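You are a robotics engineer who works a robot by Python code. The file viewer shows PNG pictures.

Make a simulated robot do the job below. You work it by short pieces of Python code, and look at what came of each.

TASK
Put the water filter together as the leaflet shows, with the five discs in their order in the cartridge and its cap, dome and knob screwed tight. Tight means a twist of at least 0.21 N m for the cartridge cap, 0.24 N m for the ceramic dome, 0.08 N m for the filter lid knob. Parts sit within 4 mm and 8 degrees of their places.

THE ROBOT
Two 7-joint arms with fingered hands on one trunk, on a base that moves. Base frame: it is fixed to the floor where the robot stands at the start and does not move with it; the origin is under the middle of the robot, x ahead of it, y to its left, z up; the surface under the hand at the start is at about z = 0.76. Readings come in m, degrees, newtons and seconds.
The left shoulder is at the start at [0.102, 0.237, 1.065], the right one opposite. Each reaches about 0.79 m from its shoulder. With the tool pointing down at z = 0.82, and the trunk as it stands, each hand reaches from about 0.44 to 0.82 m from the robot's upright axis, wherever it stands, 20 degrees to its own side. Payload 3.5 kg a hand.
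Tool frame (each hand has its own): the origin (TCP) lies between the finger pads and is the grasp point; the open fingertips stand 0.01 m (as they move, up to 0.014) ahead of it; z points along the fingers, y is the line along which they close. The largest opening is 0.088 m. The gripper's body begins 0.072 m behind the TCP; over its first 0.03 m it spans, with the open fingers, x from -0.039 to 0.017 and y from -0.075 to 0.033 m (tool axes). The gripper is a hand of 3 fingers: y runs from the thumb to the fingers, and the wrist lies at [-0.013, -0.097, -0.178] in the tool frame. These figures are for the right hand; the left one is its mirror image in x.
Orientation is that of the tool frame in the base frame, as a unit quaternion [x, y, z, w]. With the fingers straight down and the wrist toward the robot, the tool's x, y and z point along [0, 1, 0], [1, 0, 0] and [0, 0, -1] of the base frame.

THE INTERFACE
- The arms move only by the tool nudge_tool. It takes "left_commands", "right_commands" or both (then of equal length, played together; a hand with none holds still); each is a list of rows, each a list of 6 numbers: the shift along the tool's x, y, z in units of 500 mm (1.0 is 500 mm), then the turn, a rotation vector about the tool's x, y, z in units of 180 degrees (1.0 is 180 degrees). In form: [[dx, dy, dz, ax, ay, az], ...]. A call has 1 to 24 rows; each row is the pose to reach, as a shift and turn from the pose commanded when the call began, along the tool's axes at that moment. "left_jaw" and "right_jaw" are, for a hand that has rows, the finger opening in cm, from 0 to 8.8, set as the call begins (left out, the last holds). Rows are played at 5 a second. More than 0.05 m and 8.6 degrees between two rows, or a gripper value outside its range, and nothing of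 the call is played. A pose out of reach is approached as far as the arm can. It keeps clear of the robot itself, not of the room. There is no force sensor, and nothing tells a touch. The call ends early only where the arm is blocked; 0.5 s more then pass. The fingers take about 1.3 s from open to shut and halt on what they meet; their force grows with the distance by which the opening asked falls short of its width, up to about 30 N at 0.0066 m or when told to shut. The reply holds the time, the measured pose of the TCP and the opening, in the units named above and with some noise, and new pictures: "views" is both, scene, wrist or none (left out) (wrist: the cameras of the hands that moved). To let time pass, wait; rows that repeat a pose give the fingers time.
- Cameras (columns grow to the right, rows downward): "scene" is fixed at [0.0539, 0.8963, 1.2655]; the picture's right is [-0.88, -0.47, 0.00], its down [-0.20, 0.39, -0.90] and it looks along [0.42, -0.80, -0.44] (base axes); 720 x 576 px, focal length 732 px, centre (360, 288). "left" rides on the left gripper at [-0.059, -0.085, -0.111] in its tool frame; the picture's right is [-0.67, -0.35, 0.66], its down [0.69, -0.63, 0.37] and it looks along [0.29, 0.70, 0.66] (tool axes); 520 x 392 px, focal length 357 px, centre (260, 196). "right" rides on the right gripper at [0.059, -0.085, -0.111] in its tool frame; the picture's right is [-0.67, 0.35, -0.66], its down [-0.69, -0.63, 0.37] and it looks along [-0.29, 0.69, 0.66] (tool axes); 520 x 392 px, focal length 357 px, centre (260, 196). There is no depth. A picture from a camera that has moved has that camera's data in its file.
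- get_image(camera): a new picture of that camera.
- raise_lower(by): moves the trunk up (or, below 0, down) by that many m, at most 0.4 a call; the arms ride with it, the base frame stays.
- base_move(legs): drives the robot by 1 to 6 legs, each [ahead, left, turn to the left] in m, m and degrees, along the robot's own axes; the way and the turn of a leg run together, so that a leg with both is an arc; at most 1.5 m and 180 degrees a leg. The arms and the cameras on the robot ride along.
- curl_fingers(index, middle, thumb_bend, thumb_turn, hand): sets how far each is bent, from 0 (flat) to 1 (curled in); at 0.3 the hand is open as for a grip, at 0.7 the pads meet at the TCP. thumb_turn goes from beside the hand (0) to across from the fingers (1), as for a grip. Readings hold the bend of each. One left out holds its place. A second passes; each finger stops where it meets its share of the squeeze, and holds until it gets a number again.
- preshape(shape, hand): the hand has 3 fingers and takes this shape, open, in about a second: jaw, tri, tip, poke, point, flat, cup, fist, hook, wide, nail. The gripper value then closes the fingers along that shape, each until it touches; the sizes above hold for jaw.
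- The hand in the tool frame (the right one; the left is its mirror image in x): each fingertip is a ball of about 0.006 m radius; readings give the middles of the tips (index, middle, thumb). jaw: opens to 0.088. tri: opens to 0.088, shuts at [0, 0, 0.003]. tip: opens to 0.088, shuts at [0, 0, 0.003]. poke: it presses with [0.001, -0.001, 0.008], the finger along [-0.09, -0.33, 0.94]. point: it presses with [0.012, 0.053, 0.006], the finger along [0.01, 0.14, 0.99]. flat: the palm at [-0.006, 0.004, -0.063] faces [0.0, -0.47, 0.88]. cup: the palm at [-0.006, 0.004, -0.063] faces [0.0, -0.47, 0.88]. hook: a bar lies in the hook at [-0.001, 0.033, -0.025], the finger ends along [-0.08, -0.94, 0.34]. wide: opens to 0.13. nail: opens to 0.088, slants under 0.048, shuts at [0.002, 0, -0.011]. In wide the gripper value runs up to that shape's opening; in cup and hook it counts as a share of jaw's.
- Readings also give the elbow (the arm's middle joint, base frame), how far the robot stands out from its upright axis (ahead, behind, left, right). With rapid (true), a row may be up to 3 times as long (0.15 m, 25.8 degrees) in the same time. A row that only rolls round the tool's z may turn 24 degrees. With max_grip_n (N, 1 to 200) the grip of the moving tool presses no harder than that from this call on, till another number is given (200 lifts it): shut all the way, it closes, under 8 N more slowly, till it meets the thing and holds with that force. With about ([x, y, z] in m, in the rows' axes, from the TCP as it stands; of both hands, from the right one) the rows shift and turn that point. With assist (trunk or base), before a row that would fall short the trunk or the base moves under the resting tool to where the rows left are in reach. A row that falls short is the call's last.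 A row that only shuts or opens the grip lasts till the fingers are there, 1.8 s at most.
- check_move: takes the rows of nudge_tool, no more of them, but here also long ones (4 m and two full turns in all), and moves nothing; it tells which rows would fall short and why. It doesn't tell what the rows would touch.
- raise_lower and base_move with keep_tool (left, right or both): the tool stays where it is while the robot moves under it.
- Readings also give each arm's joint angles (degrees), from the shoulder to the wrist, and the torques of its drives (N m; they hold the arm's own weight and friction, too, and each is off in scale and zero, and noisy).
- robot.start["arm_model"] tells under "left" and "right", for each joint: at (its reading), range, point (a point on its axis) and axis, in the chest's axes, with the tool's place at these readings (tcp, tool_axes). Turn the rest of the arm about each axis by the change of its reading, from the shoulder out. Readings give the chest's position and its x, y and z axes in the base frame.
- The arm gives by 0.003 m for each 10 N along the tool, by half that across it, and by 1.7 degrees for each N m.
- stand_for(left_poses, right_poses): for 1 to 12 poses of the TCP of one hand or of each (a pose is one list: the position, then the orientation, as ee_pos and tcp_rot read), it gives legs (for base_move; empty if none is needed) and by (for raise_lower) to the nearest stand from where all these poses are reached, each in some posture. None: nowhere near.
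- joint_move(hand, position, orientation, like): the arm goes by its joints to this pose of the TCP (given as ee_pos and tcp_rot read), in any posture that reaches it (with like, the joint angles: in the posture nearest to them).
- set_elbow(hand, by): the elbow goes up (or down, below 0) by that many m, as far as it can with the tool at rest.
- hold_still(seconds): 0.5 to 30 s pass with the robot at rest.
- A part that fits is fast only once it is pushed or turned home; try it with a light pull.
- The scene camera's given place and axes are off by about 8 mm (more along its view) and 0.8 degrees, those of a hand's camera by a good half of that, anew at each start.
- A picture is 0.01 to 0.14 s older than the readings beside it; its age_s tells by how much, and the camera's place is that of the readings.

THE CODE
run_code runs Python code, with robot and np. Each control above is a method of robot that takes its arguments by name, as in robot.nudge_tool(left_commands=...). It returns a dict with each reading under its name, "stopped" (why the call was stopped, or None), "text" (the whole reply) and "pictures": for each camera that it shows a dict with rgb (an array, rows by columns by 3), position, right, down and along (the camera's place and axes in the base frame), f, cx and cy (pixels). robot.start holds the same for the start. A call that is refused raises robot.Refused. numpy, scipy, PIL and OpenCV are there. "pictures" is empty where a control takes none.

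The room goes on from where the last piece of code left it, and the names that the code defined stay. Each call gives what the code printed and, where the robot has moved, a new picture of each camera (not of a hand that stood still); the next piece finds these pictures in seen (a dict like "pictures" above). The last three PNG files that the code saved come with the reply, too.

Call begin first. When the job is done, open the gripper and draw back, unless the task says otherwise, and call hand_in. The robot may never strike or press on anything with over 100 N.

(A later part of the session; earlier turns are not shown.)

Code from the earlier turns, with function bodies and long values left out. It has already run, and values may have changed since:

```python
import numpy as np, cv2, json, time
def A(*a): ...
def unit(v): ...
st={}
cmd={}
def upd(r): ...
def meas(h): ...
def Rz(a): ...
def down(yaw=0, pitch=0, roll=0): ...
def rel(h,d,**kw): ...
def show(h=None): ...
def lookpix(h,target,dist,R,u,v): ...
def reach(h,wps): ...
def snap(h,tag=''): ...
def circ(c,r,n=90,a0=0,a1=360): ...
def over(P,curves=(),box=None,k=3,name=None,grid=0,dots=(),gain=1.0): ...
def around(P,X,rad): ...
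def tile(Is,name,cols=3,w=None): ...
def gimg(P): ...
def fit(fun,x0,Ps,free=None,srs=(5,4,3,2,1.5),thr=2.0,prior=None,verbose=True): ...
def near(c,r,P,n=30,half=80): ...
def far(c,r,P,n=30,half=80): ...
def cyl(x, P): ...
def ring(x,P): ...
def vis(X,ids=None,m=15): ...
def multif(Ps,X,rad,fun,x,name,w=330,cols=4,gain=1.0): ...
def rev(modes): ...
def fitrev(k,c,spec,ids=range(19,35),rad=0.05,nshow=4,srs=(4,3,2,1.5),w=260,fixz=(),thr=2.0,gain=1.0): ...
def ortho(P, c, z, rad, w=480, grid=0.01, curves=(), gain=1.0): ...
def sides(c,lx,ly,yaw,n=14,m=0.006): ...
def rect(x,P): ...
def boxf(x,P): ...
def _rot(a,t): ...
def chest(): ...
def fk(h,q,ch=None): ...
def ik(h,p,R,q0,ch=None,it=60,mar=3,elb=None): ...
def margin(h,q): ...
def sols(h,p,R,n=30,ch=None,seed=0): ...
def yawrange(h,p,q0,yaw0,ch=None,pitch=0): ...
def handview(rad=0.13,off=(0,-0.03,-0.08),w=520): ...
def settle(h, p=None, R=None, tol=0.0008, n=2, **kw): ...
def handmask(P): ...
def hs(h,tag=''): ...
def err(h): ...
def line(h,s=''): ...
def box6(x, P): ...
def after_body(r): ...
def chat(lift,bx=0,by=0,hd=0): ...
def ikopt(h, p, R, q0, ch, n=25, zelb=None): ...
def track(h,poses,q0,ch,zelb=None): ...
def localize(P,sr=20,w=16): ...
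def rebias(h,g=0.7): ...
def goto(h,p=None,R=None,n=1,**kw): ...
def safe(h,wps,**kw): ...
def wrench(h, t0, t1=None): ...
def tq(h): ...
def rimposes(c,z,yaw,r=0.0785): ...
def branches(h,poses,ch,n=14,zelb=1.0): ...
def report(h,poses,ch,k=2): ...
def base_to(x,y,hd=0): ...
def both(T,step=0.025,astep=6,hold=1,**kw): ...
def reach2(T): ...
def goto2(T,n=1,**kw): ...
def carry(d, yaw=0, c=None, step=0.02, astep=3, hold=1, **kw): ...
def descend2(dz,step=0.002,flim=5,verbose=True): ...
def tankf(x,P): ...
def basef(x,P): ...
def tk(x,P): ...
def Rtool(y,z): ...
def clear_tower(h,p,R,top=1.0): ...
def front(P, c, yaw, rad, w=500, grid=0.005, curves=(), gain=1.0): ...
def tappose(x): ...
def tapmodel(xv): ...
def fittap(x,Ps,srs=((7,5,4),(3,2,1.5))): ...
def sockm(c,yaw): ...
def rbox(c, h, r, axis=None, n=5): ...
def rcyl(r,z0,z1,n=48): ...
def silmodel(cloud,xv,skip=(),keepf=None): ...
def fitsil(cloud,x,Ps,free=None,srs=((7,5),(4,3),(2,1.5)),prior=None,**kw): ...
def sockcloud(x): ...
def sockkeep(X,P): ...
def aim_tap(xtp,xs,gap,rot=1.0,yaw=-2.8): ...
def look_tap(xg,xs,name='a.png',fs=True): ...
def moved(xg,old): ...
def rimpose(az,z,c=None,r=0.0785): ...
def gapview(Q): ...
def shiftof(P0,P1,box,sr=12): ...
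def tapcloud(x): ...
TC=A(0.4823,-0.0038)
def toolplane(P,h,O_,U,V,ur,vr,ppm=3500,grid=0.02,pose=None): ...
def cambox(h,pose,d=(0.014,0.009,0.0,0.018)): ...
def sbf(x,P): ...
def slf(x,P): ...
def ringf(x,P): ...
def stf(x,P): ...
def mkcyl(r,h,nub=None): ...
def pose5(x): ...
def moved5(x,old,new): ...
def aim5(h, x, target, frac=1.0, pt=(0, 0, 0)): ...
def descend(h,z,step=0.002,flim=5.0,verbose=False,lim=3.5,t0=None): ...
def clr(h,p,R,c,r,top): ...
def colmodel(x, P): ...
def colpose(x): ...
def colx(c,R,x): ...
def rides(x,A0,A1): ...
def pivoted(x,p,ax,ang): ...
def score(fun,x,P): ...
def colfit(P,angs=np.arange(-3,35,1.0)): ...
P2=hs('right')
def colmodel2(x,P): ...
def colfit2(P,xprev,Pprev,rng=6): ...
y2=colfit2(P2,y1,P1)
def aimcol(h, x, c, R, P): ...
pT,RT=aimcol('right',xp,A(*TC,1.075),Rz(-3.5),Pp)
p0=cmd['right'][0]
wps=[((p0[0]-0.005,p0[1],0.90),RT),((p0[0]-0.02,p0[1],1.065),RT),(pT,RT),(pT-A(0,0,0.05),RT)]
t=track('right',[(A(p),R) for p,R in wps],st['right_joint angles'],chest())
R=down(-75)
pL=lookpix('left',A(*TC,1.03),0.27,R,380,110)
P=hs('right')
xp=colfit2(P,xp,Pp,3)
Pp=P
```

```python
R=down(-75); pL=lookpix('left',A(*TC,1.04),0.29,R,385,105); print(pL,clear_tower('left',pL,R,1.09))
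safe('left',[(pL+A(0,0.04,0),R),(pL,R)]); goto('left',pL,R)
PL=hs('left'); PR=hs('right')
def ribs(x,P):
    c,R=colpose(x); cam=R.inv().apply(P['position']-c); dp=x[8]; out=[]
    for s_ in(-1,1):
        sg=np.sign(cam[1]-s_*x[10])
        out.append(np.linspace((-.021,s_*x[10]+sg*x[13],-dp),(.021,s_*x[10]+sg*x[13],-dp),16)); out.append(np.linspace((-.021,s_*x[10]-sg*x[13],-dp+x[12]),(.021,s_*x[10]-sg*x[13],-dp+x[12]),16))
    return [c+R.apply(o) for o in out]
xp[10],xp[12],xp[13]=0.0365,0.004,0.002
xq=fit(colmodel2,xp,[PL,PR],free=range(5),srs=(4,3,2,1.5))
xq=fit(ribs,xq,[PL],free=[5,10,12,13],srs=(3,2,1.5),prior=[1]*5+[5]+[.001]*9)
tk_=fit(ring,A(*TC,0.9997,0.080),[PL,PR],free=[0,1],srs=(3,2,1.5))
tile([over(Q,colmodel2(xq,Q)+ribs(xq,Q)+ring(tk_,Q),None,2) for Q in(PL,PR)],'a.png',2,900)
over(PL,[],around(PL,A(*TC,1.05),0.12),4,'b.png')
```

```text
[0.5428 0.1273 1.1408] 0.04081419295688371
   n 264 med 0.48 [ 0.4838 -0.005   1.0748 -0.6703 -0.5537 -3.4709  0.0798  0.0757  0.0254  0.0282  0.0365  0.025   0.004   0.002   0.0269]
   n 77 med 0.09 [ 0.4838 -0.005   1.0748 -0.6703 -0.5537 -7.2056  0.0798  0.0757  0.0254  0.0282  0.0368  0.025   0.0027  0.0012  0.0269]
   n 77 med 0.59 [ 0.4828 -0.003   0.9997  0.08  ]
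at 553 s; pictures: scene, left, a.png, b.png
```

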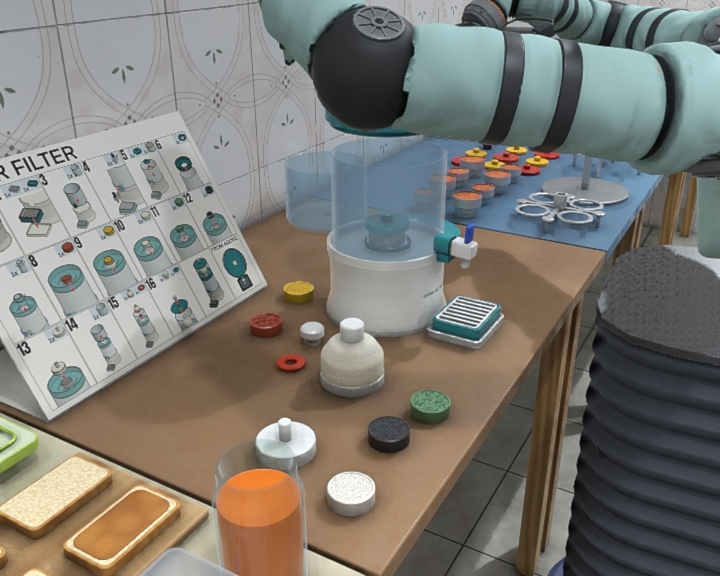

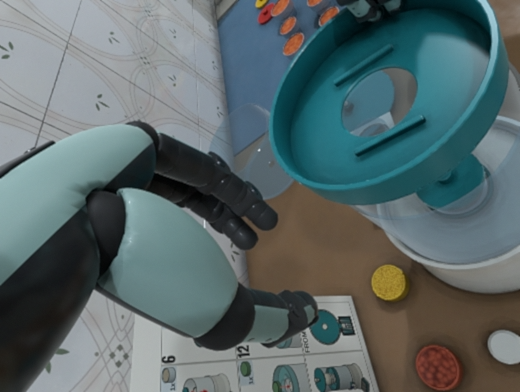

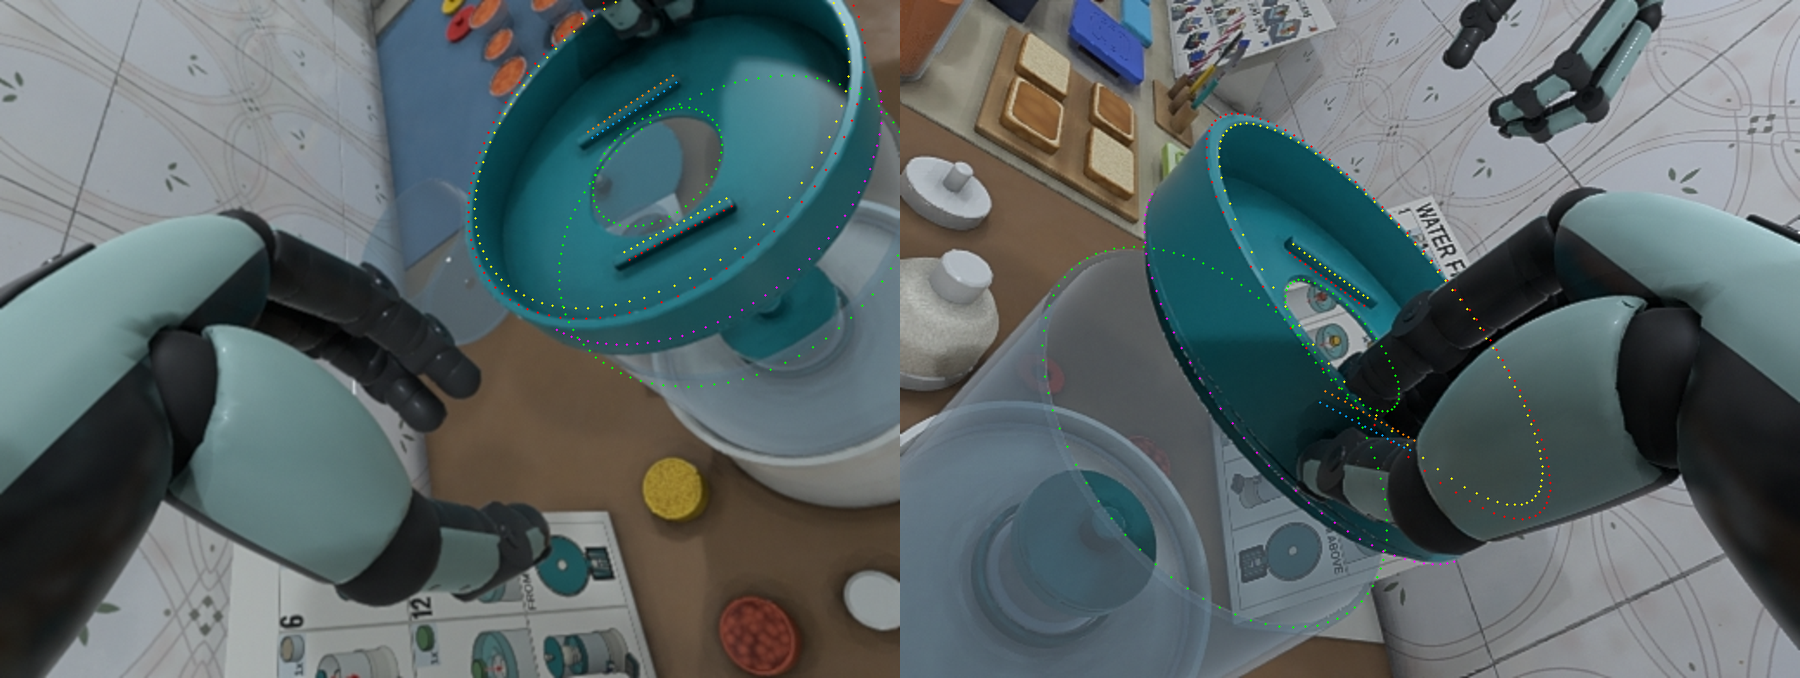

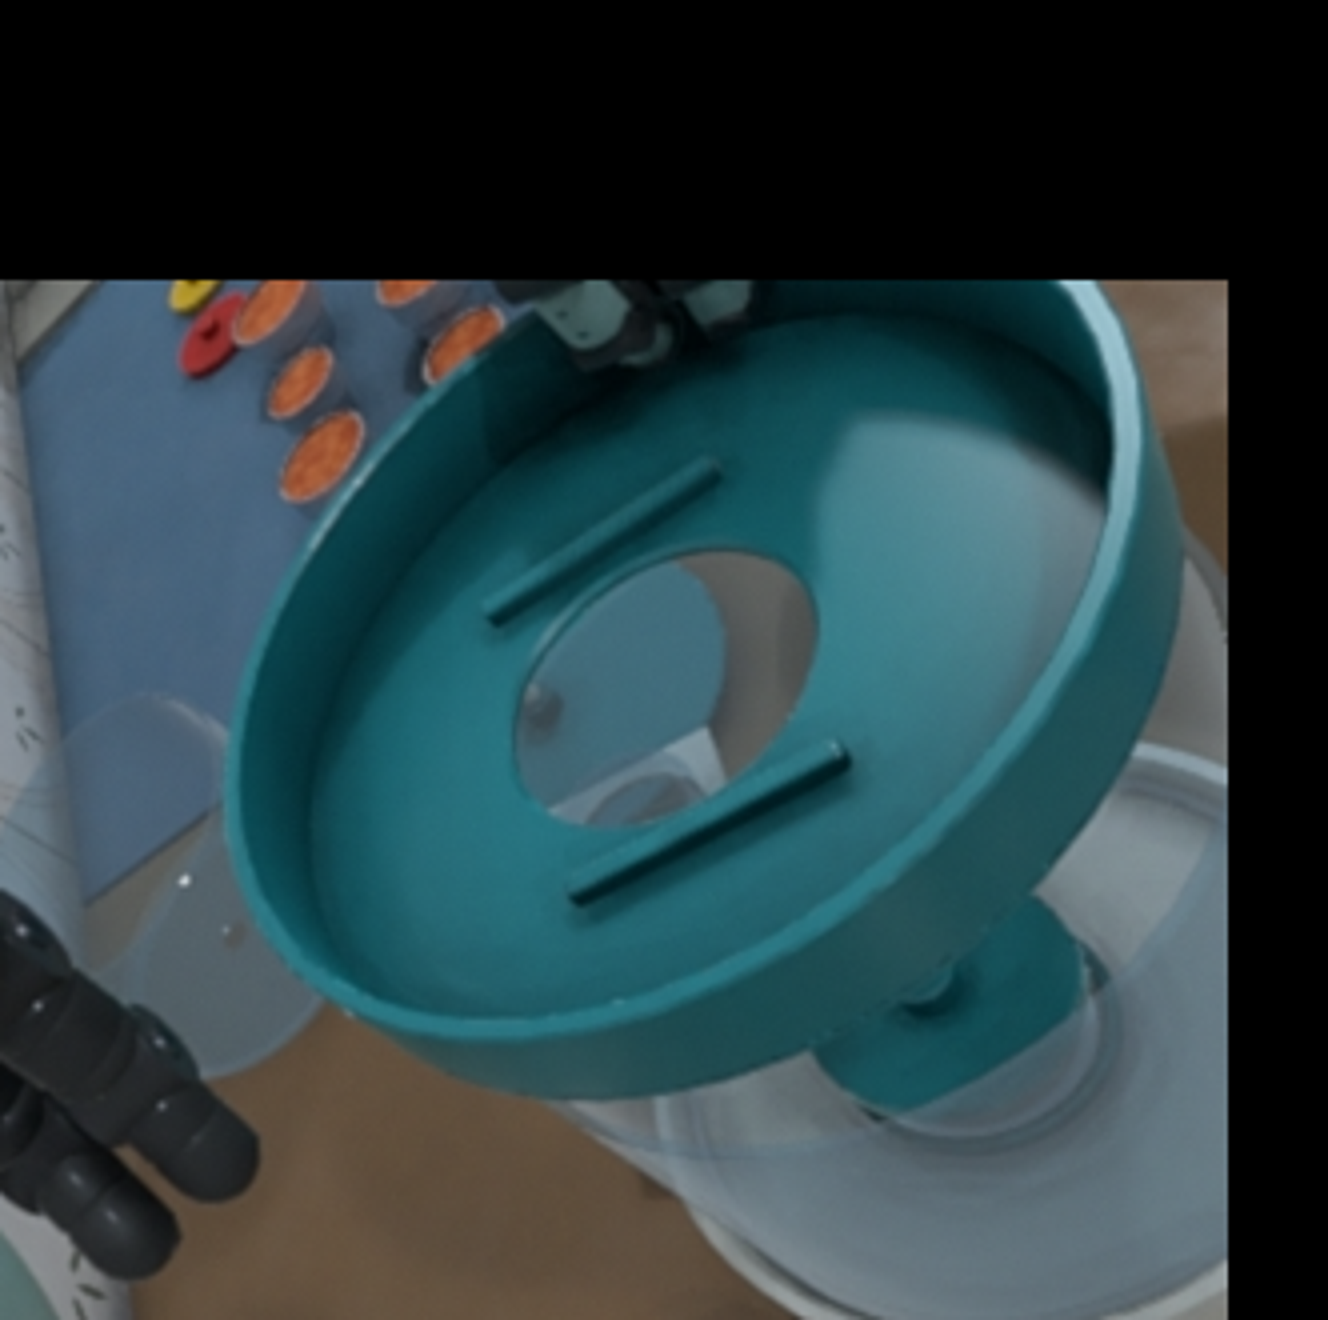

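```python
upd(robot.hold_still(seconds=1)); PL=hs('left'); PR=hs('right'); show()
xl=xq.copy(); xl[2]-=0.004
xl=fit(colmodel2,xl,[PL],free=range(5),srs=(8,6,4,3,2,1.5))
xr=fit(colmodel2,xq,[PR],free=range(5),srs=(4,3,2,1.5))
refs=[circ((0.6038,0.1367,0.775),0.0235,40),circ((0.6186,0.0247,0.775),0.0235,40),circ((0.5266,0.1377,0.782),0.016,30),circ((*TC,0.871),0.0872),circ((*TC,0.9997),0.080)]
over(PL,colmodel2(xl,PL)+refs,(240,0,520,392),4,'a.png')
```

```text
left p [0.542  0.126  1.1401] err mm [-0.7818 -1.2974 -0.7142] aerr [-0.08 -0.24 -0.18] w 0.0339 q [92.5, 54.9, -40.1, 76.3, 141.3, -109.2, 6.6] elb [0.321, 0.3631, 1.1756]
right p [ 0.4429 -0.0682  1.0639] err mm [ 1.1026 -1.1795  0.4114] aerr [-0.01 -0.01 -0.19] w 0.0 q [76.3, 65.3, -45.2, 125.5, 94.0, -57.3, 37.5] elb [0.2821, -0.4724, 1.1267]
   n 214 med 0.36 [ 0.4859 -0.0017  1.074  -0.8273 -1.4845 -7.2056  0.0798  0.0757  0.0254  0.0282  0.0368  0.025   0.0027  0.0012  0.0269]
   n 147 med 0.30 [ 0.4833 -0.0062  1.0754 -0.9232 -0.6834 -7.2056  0.0798  0.0757  0.0254  0.0282  0.0368  0.025   0.0027  0.0012  0.0269]
at 554 s; pictures: scene, a.png
```

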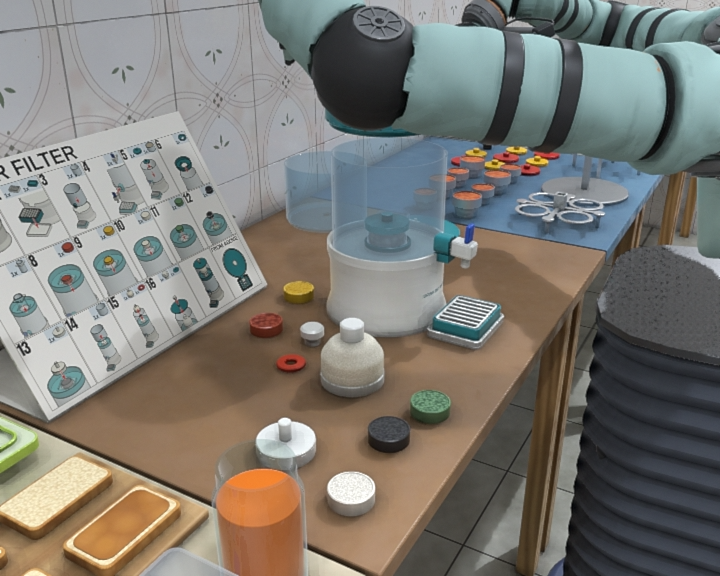

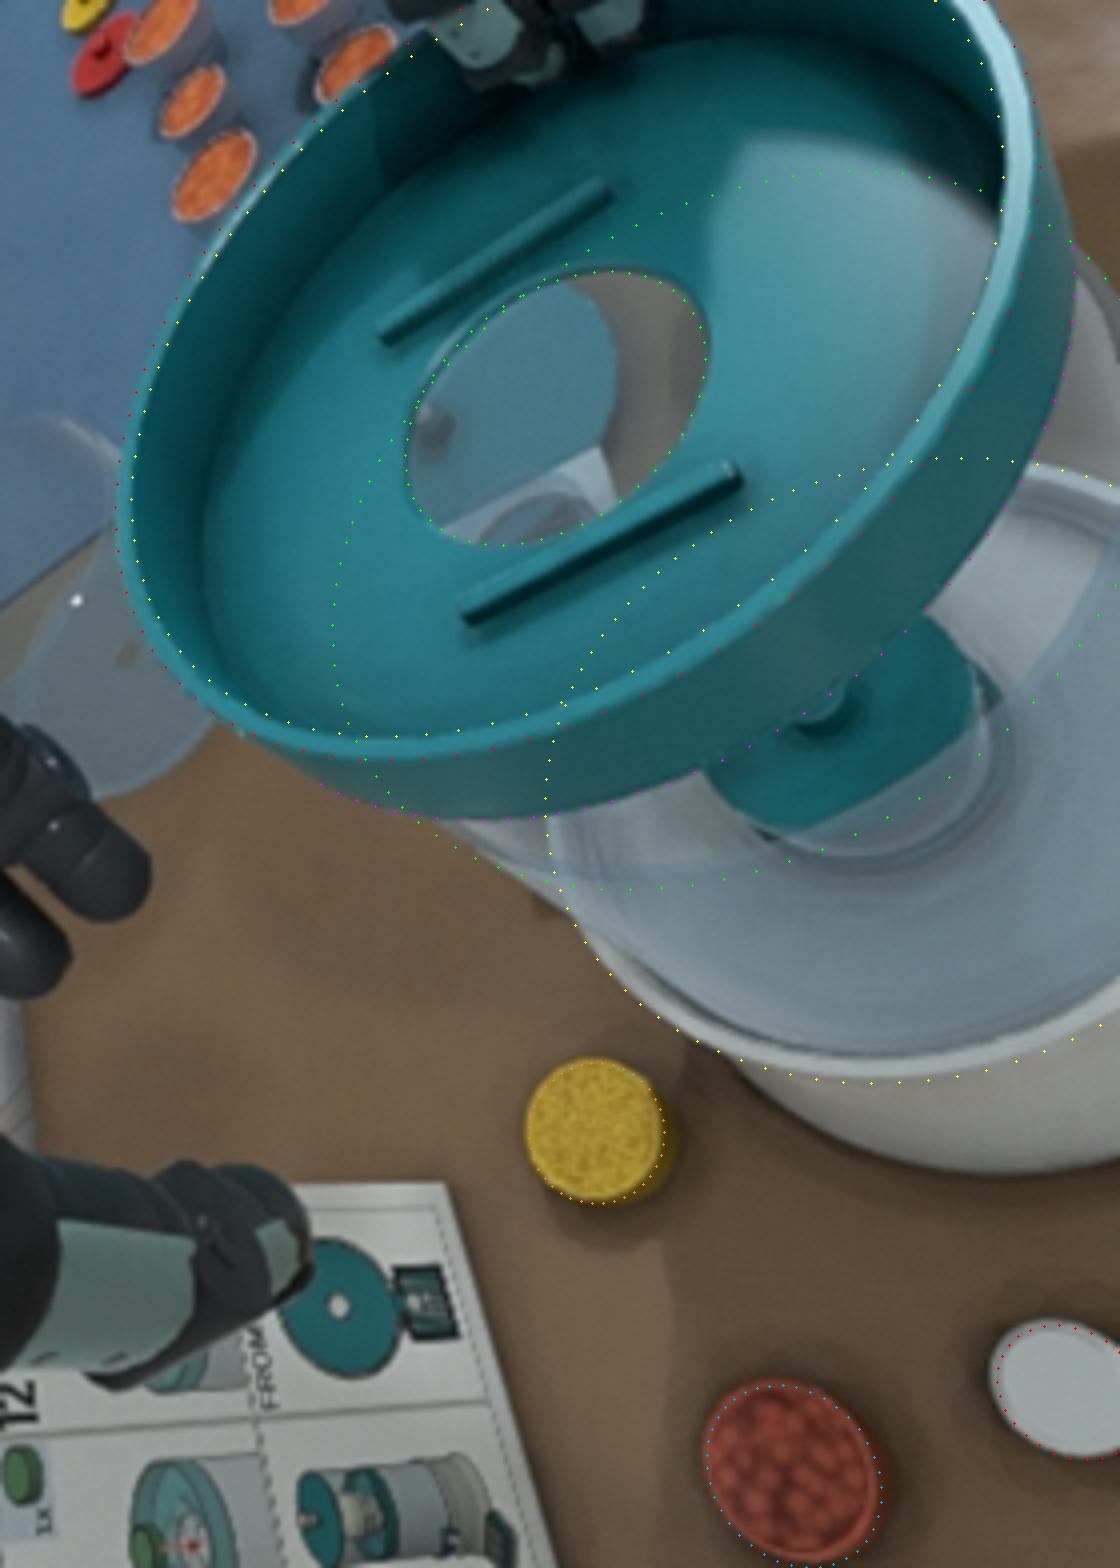

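```python
def two(x,P):
    y=x[:15].copy()
    if P is PL: y[:5]=x[15:20]
    return colmodel2(y,P)
# average start, scaled size
xm=(xl+xr)/2; xm[6:10]*=1.013; xm[14]*=1.013
xm=fit(colmodel2,xm,[PL,PR],free=[0,1,2,3,4,6,7,8,9,14],srs=(5,4,3,2,1.5))
xm=fit(ribs,xm,[PL],free=[5,10,12,13],srs=(3,2,1.5),prior=[1]*5+[5]+[.001]*9)
tile([over(PL,colmodel2(xm,PL)+ribs(xm,PL),(240,0,520,280),4),over(PR,colmodel2(xm,PR)+ribs(xm,PR),(110,55,390,335),4)],'a.png',2,950)
```

```text
n 373 med 0.34 [ 0.486  -0.0028  1.0737 -0.6127 -0.58   -7.2056  0.0802  0.0767  0.0272  0.0286  0.0368  0.025   0.0027  0.0012  0.028 ]
   n 79 med 0.08 [ 0.486  -0.0028  1.0737 -0.6127 -0.58   -7.2186  0.0802  0.0767  0.0272  0.0286  0.0367  0.025   0.0043  0.0001  0.028 ]
at 554 s; pictures: a.png
```

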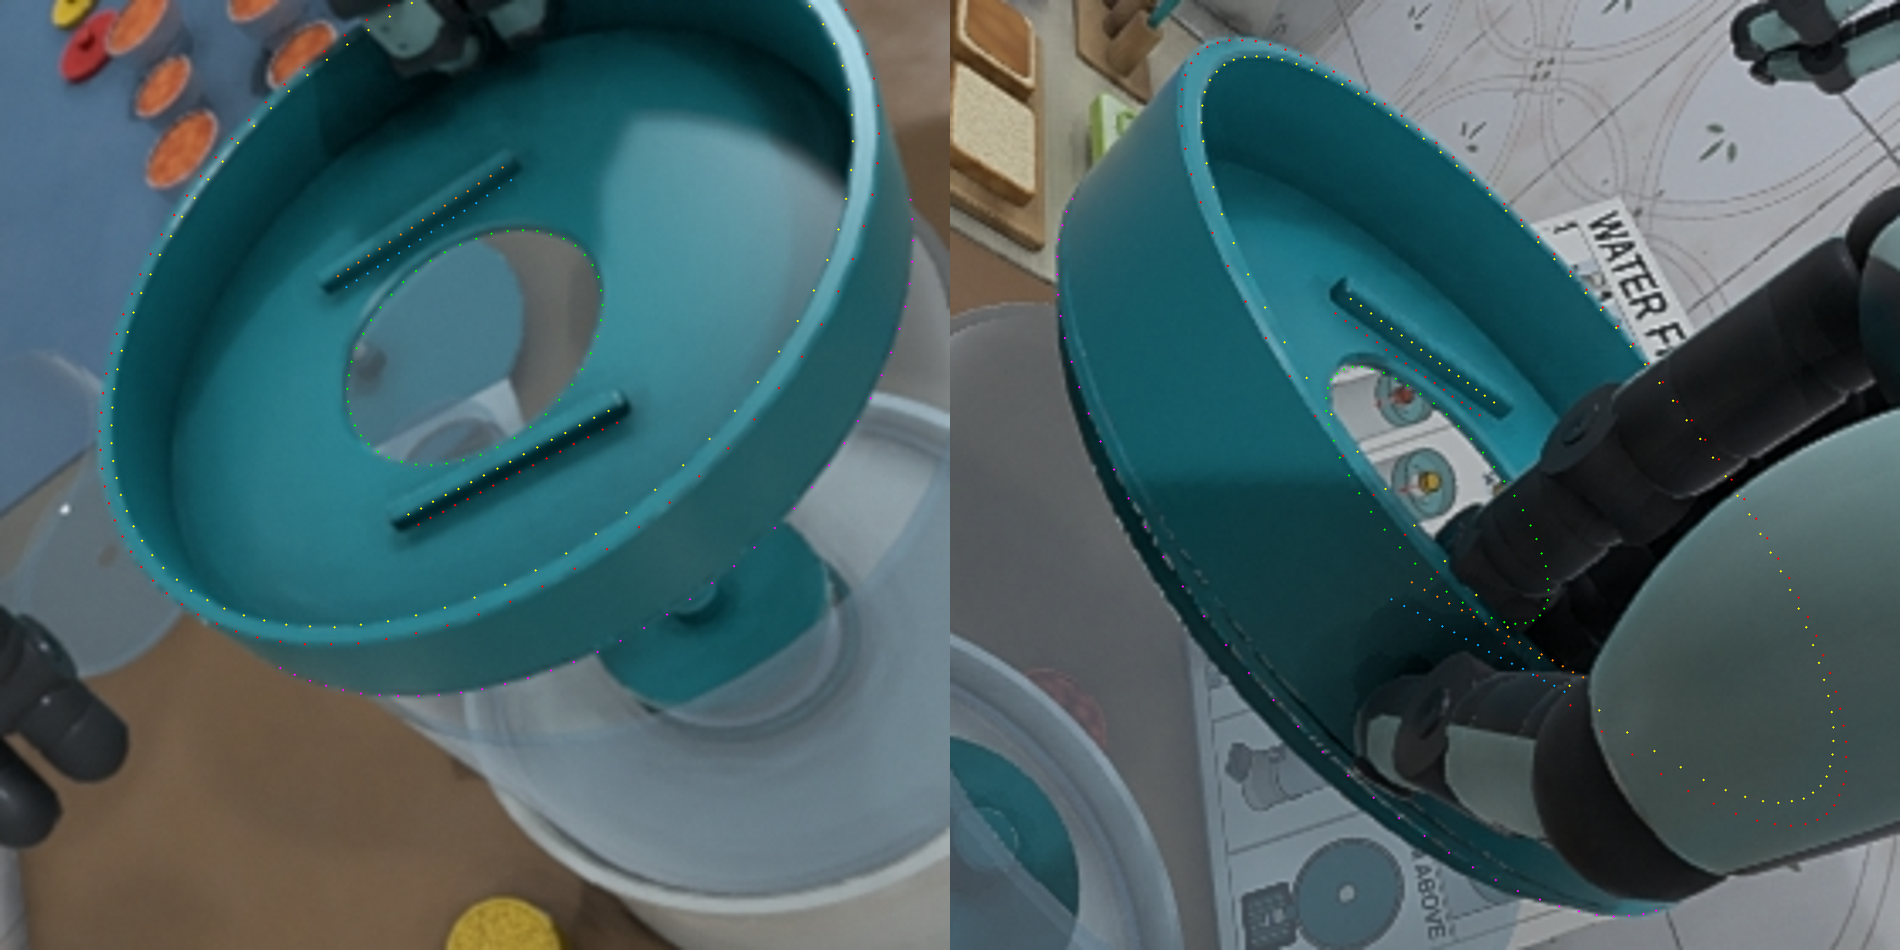

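```python
pT,RT=aimcol('right',xm,A(0.4825,-0.004,1.042),Rz(-3.5),PR); print(pT)
goto('right',pT+A(0,0,0.01),RT,step=0.01,astep=2); goto('right',pT,RT,step=0.005)
PR0=PR; PL=hs('left'); PR=hs('right')
xm=fit(colmodel2,rides(xm,PR0['meas'],PR['meas']),[PL,PR],free=range(5),srs=(4,3,2,1.5))
xm=fit(ribs,xm,[PL],free=[5],srs=(3,2,1.5))
tile([over(PL,colmodel2(xm,PL)[:1]+[circ((*TC,0.9997),0.080)],(240,10,520,290),4,gain=1.3),over(PR,[circ((*TC,0.9997),0.080)],(90,55,370,335),4,gain=1.5)],'a.png',2,950)
# side view with the scene camera: move the left arm out of its way
safe('left',[((0.50,0.22,1.22),down(-50))])
Ps=snap('scene'); over(Ps,[],(310,90,470,190),8,'b.png')
```

```text
[ 0.4436 -0.072   1.032 ]
   n 331 med 0.37 [ 0.4835 -0.0046  1.041  -0.9069 -1.0675 -3.2629  0.0802  0.0767  0.0272  0.0286  0.0367  0.025   0.0043  0.0001  0.028 ]
   n 59 med 0.10 [ 0.4835 -0.0046  1.041  -0.9069 -1.0675 -2.7067  0.0802  0.0767  0.0272  0.0286  0.0367  0.025   0.0043  0.0001  0.028 ]
at 559 s; pictures: scene, right, left, a.png, b.png
```

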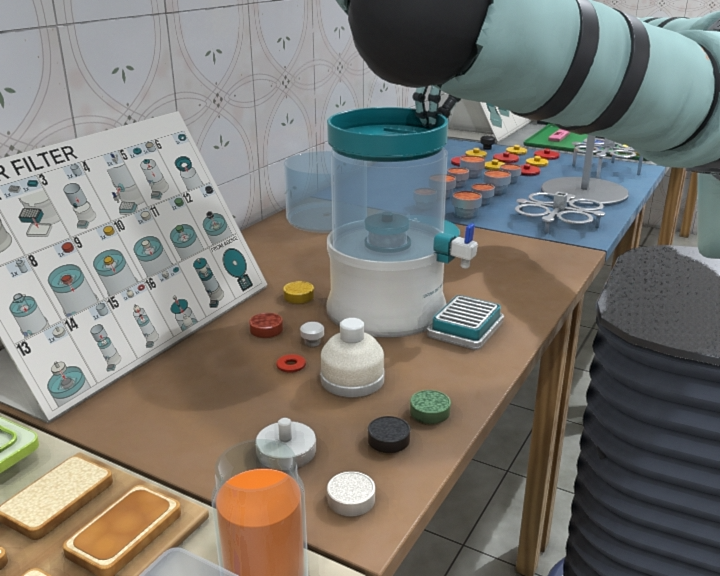

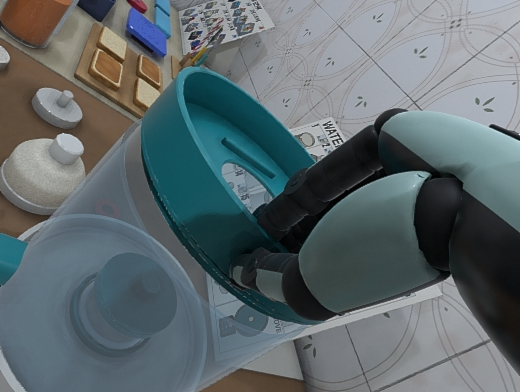

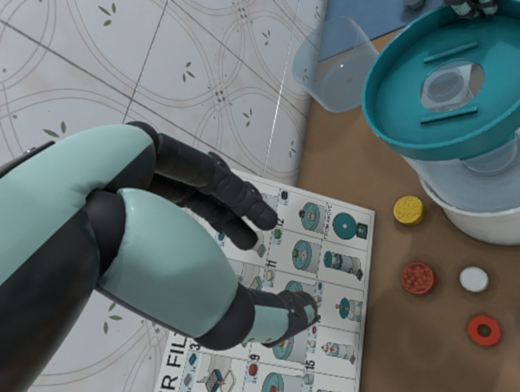

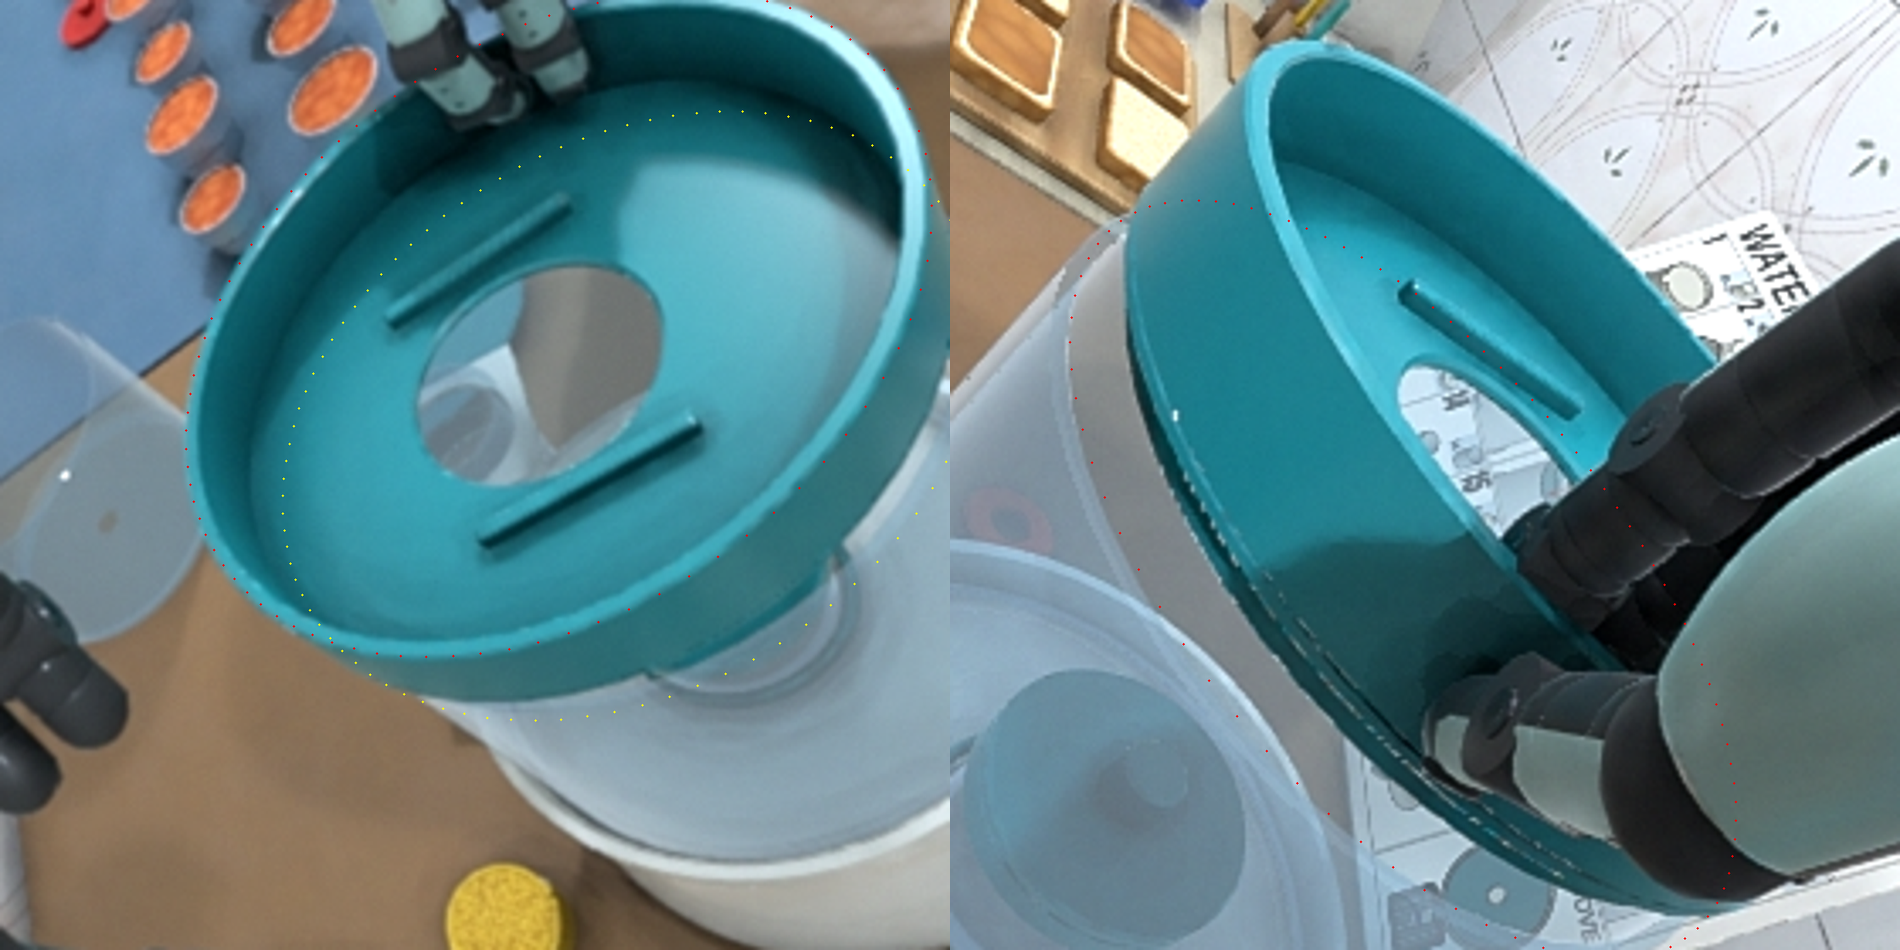

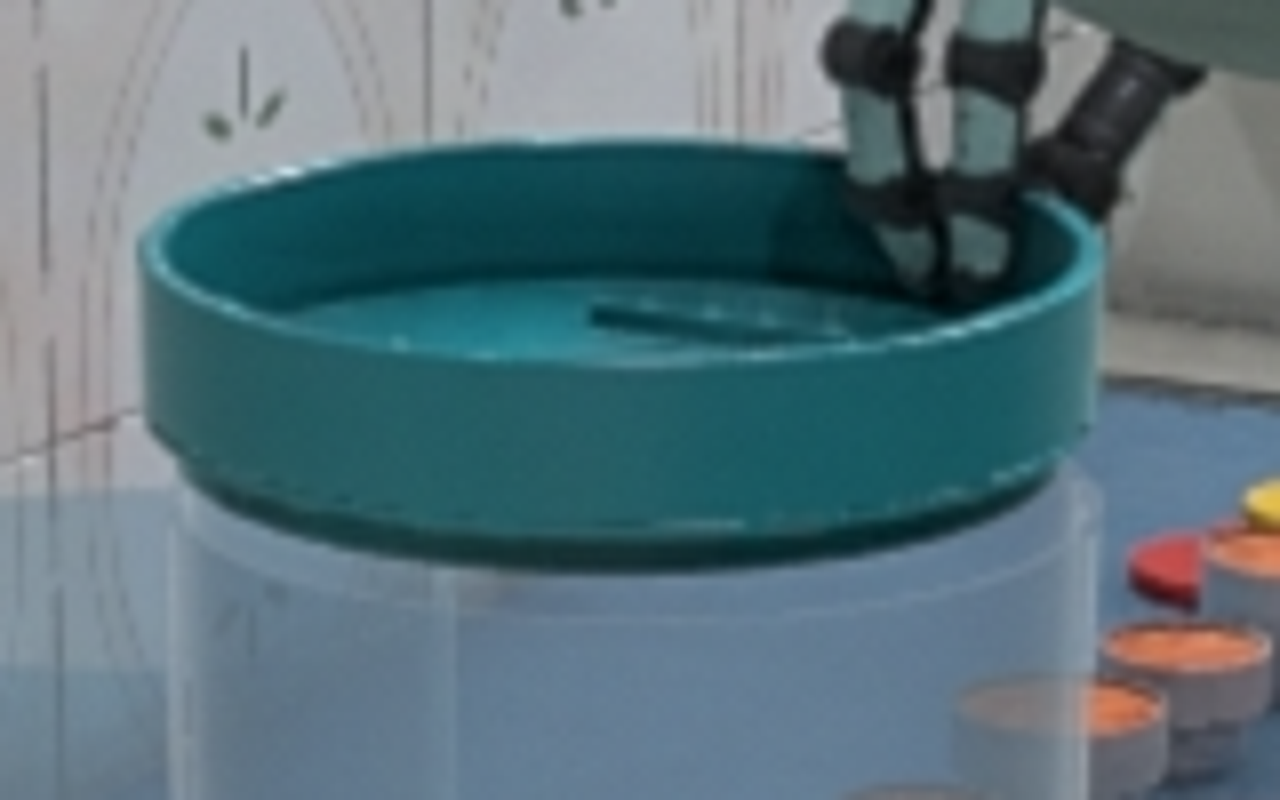

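```python
def tankrim(x,P): # cx cy z ro ri
    c=A(x[:3]); d=P['position']-c; a=np.arctan2(d[1],d[0]); D=np.hypot(d[0],d[1]); out=[near(c,x[3],P,40,70)]
    for s_ in(-1,1):
        b=a+s_*np.arccos(x[3]/D); e_=A(np.cos(b),np.sin(b),0)*x[3]; out.append(np.linspace(c+e_-A(0,0,0.004),c+e_-A(0,0,0.07),25))
    return out
def colside(x,P):
    c,R=colpose(x); cam=R.inv().apply(P['position']-c); a=np.arctan2(cam[1],cam[0]); D=np.hypot(cam[0],cam[1]); out=[]
    for s_ in(-1,1):
        b=a+s_*np.arccos(x[6]/D); e_=A(np.cos(b),np.sin(b),0)*x[6]; out.append(c+R.apply(np.linspace(e_-A(0,0,0.003),e_-A(0,0,0.025),12)))
    return out+colmodel2(x,P)[:1]
xt=A(*TC,0.9997,0.0788,0.076)
for Q in(Ps,PR,PL):
    a=fit(tankrim,xt,[Q],free=[0,1,2,3],srs=(4,3,2,1.5),prior=[.003,.003,.002,.001,1]); b=fit(colside,xm,[Q],free=[0,1,2],srs=(4,3,2,1.5),prior=[.003]*15,verbose=False)
    d=unit((A(*TC,0)-Q['position'])*[1,1,0]); lat=A(-d[1],d[0],0); print(Q['h'],'collar',b[:3],'lat dir',lat.round(2),'offset mm %.1f'%((b[:3]-a[:3])@lat*1000),'along %.1f'%((b[:3]-a[:3])@d*1000))
    if Q is PR: over(PR,tankrim(a,Q)+colside(b,Q),(0,40,400,392),3,'a.png',gain=1.3)
    if Q is Ps: over(Ps,tankrim(a,Q)+colside(b,Q),(310,90,470,230),7,'b.png')
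```

```text
n 92 med 0.22 [ 0.481  -0.0043  1.0003  0.08    0.076 ]
scene collar [ 0.4975 -0.0369  1.0328] lat dir [0.91 0.42 0.  ] offset mm 1.1 along 36.5
   n 78 med 0.33 [ 0.4814 -0.0039  0.9987  0.0788  0.076 ]
right collar [0.4835 0.0005 1.0395] lat dir [-0.72  0.69  0.  ] offset mm 1.5 along 4.6
   n 46 med 0.13 [ 0.4805 -0.0037  1.0035  0.0795  0.076 ]
left collar [ 0.4844 -0.0052  1.0405] lat dir [1.   0.09 0.  ] offset mm 3.7 along 1.9
at 559 s; pictures: b.png, a.png
```

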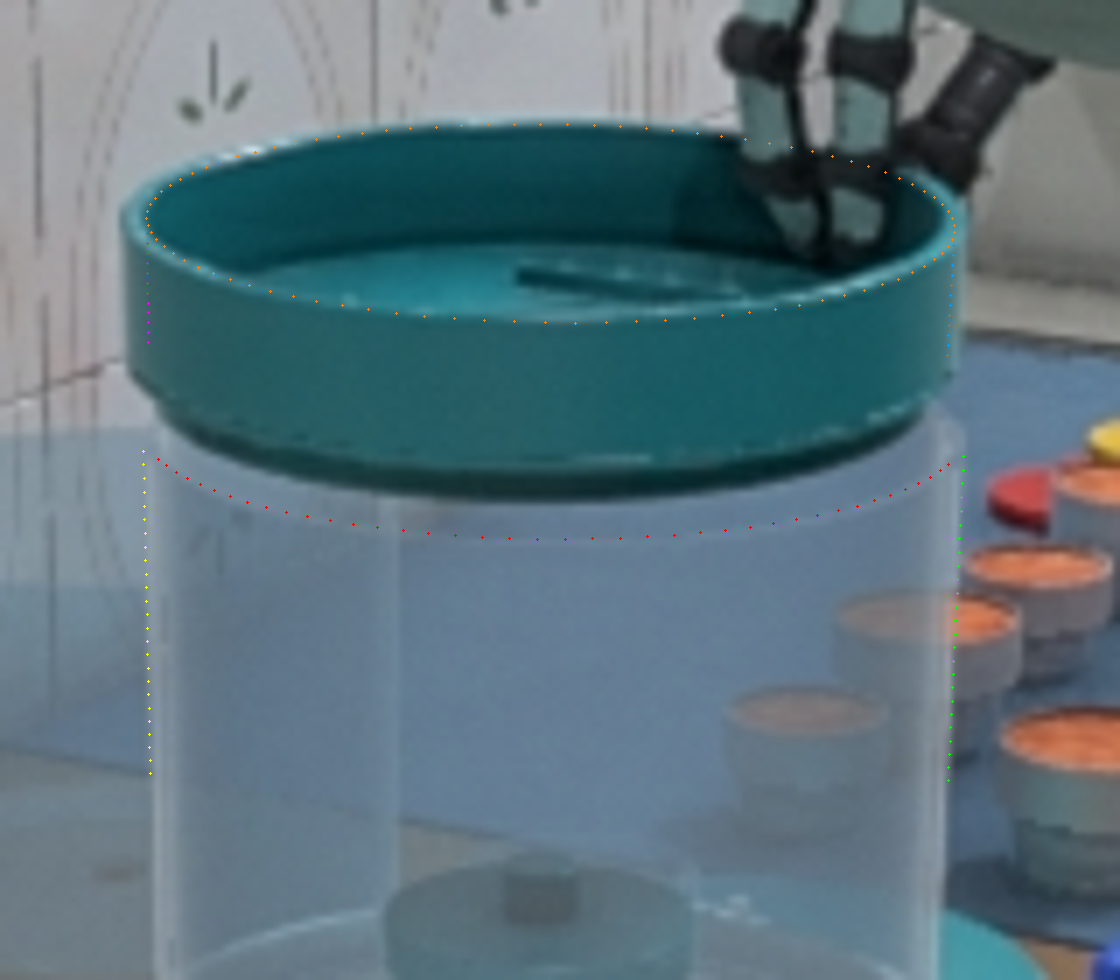

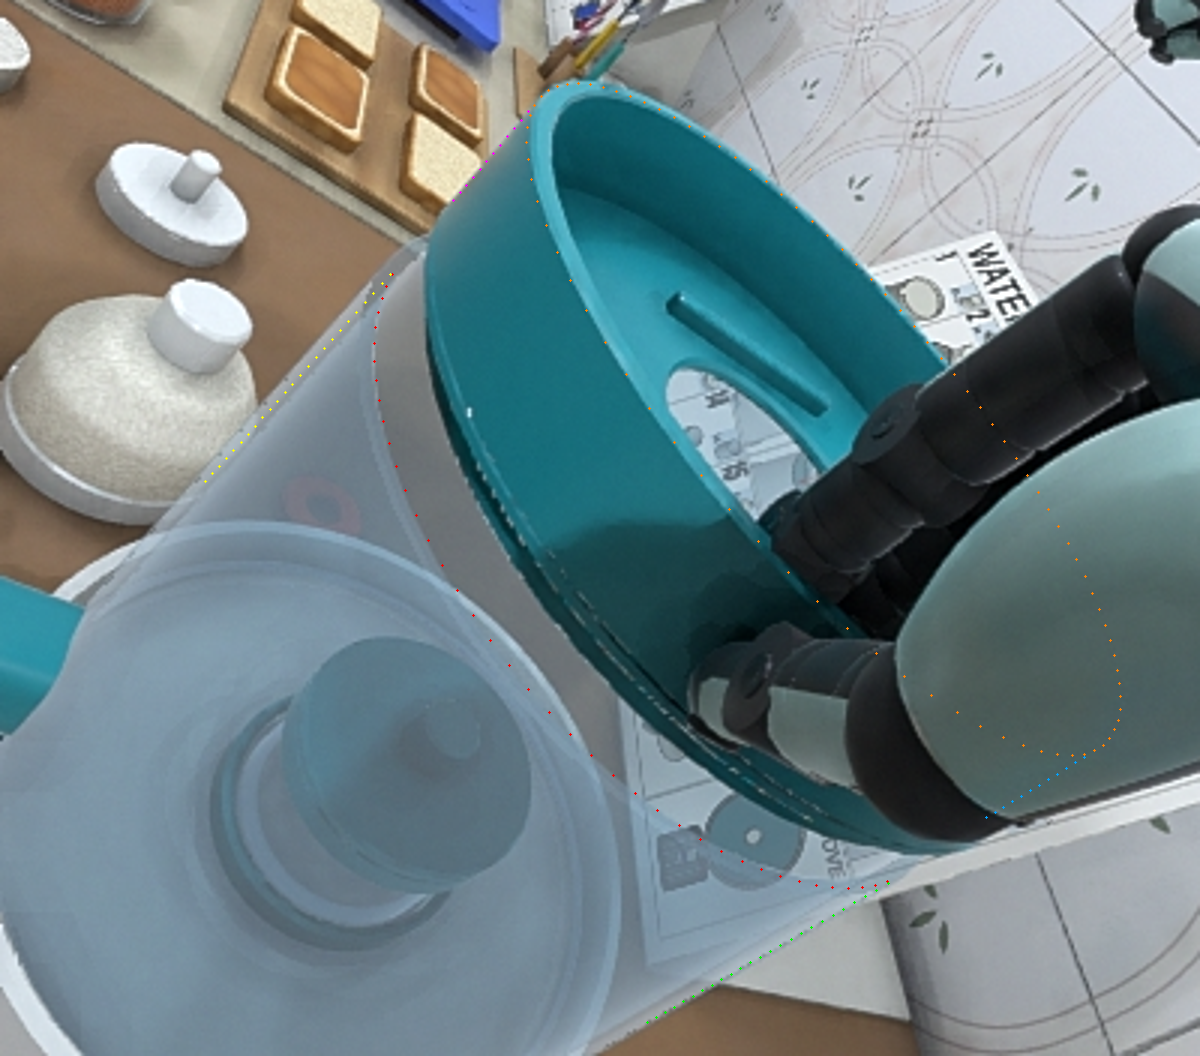

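```python
xm[:2]=0.4838,-0.0040
pT,RT=aimcol('right',xm,A(0.4812,-0.004,1.041),Rz(-3.3),PR); print(pT-meas('right')[0])
goto('right',pT,RT,step=0.005,astep=2)
Ps1=snap('scene')
descend('right',pT[2]-0.012,step=0.002,flim=4,verbose=True)
Ps=snap('scene'); PL=hs('left'); PR=hs('right')
tile([over(Q,[],(310,90,470,190),6) for Q in(Ps1,Ps)],'b.png',1); over(PR,[],(90,55,370,335),4,'a.png',gain=1.5)
```

```text
[-0.0035  0.0003 -0.0004]
  z 1.0280 m 1.0278 e [ 0.9  0.6 -0.2] a [ 0.01  0.17 -0.12] F [-0. -0. -0.] w 0.0
  z 1.0260 m 1.0272 e [ 0.4 -0.6  1.2] a [ 0.01  0.17 -0.12] F [ 1.1 -0.5 -0.9] w 0.0
  z 1.0240 m 1.0246 e [-0.5 -0.2  0.6] a [ 0.01  0.17 -0.12] F [-0.3 -0.9 -0.5] w 0.0
  z 1.0220 m 1.0230 e [ 0.3 -0.3  1. ] a [ 0.01  0.17 -0.12] F [-0.1 -0.2 -0.4] w 0.0
  z 1.0200 m 1.0207 e [ 1.5 -0.8  0.7] a [ 0.01  0.17 -0.12] F [-1.3 -0.5 -1.1] w 0.0
  z 1.0180 m 1.0180 e [-0.  -0.8 -0. ] a [ 0.01  0.17 -0.12] F [0.7 1.  0.5] w 0.0
at 563 s; pictures: scene, right, b.png, a.png
```

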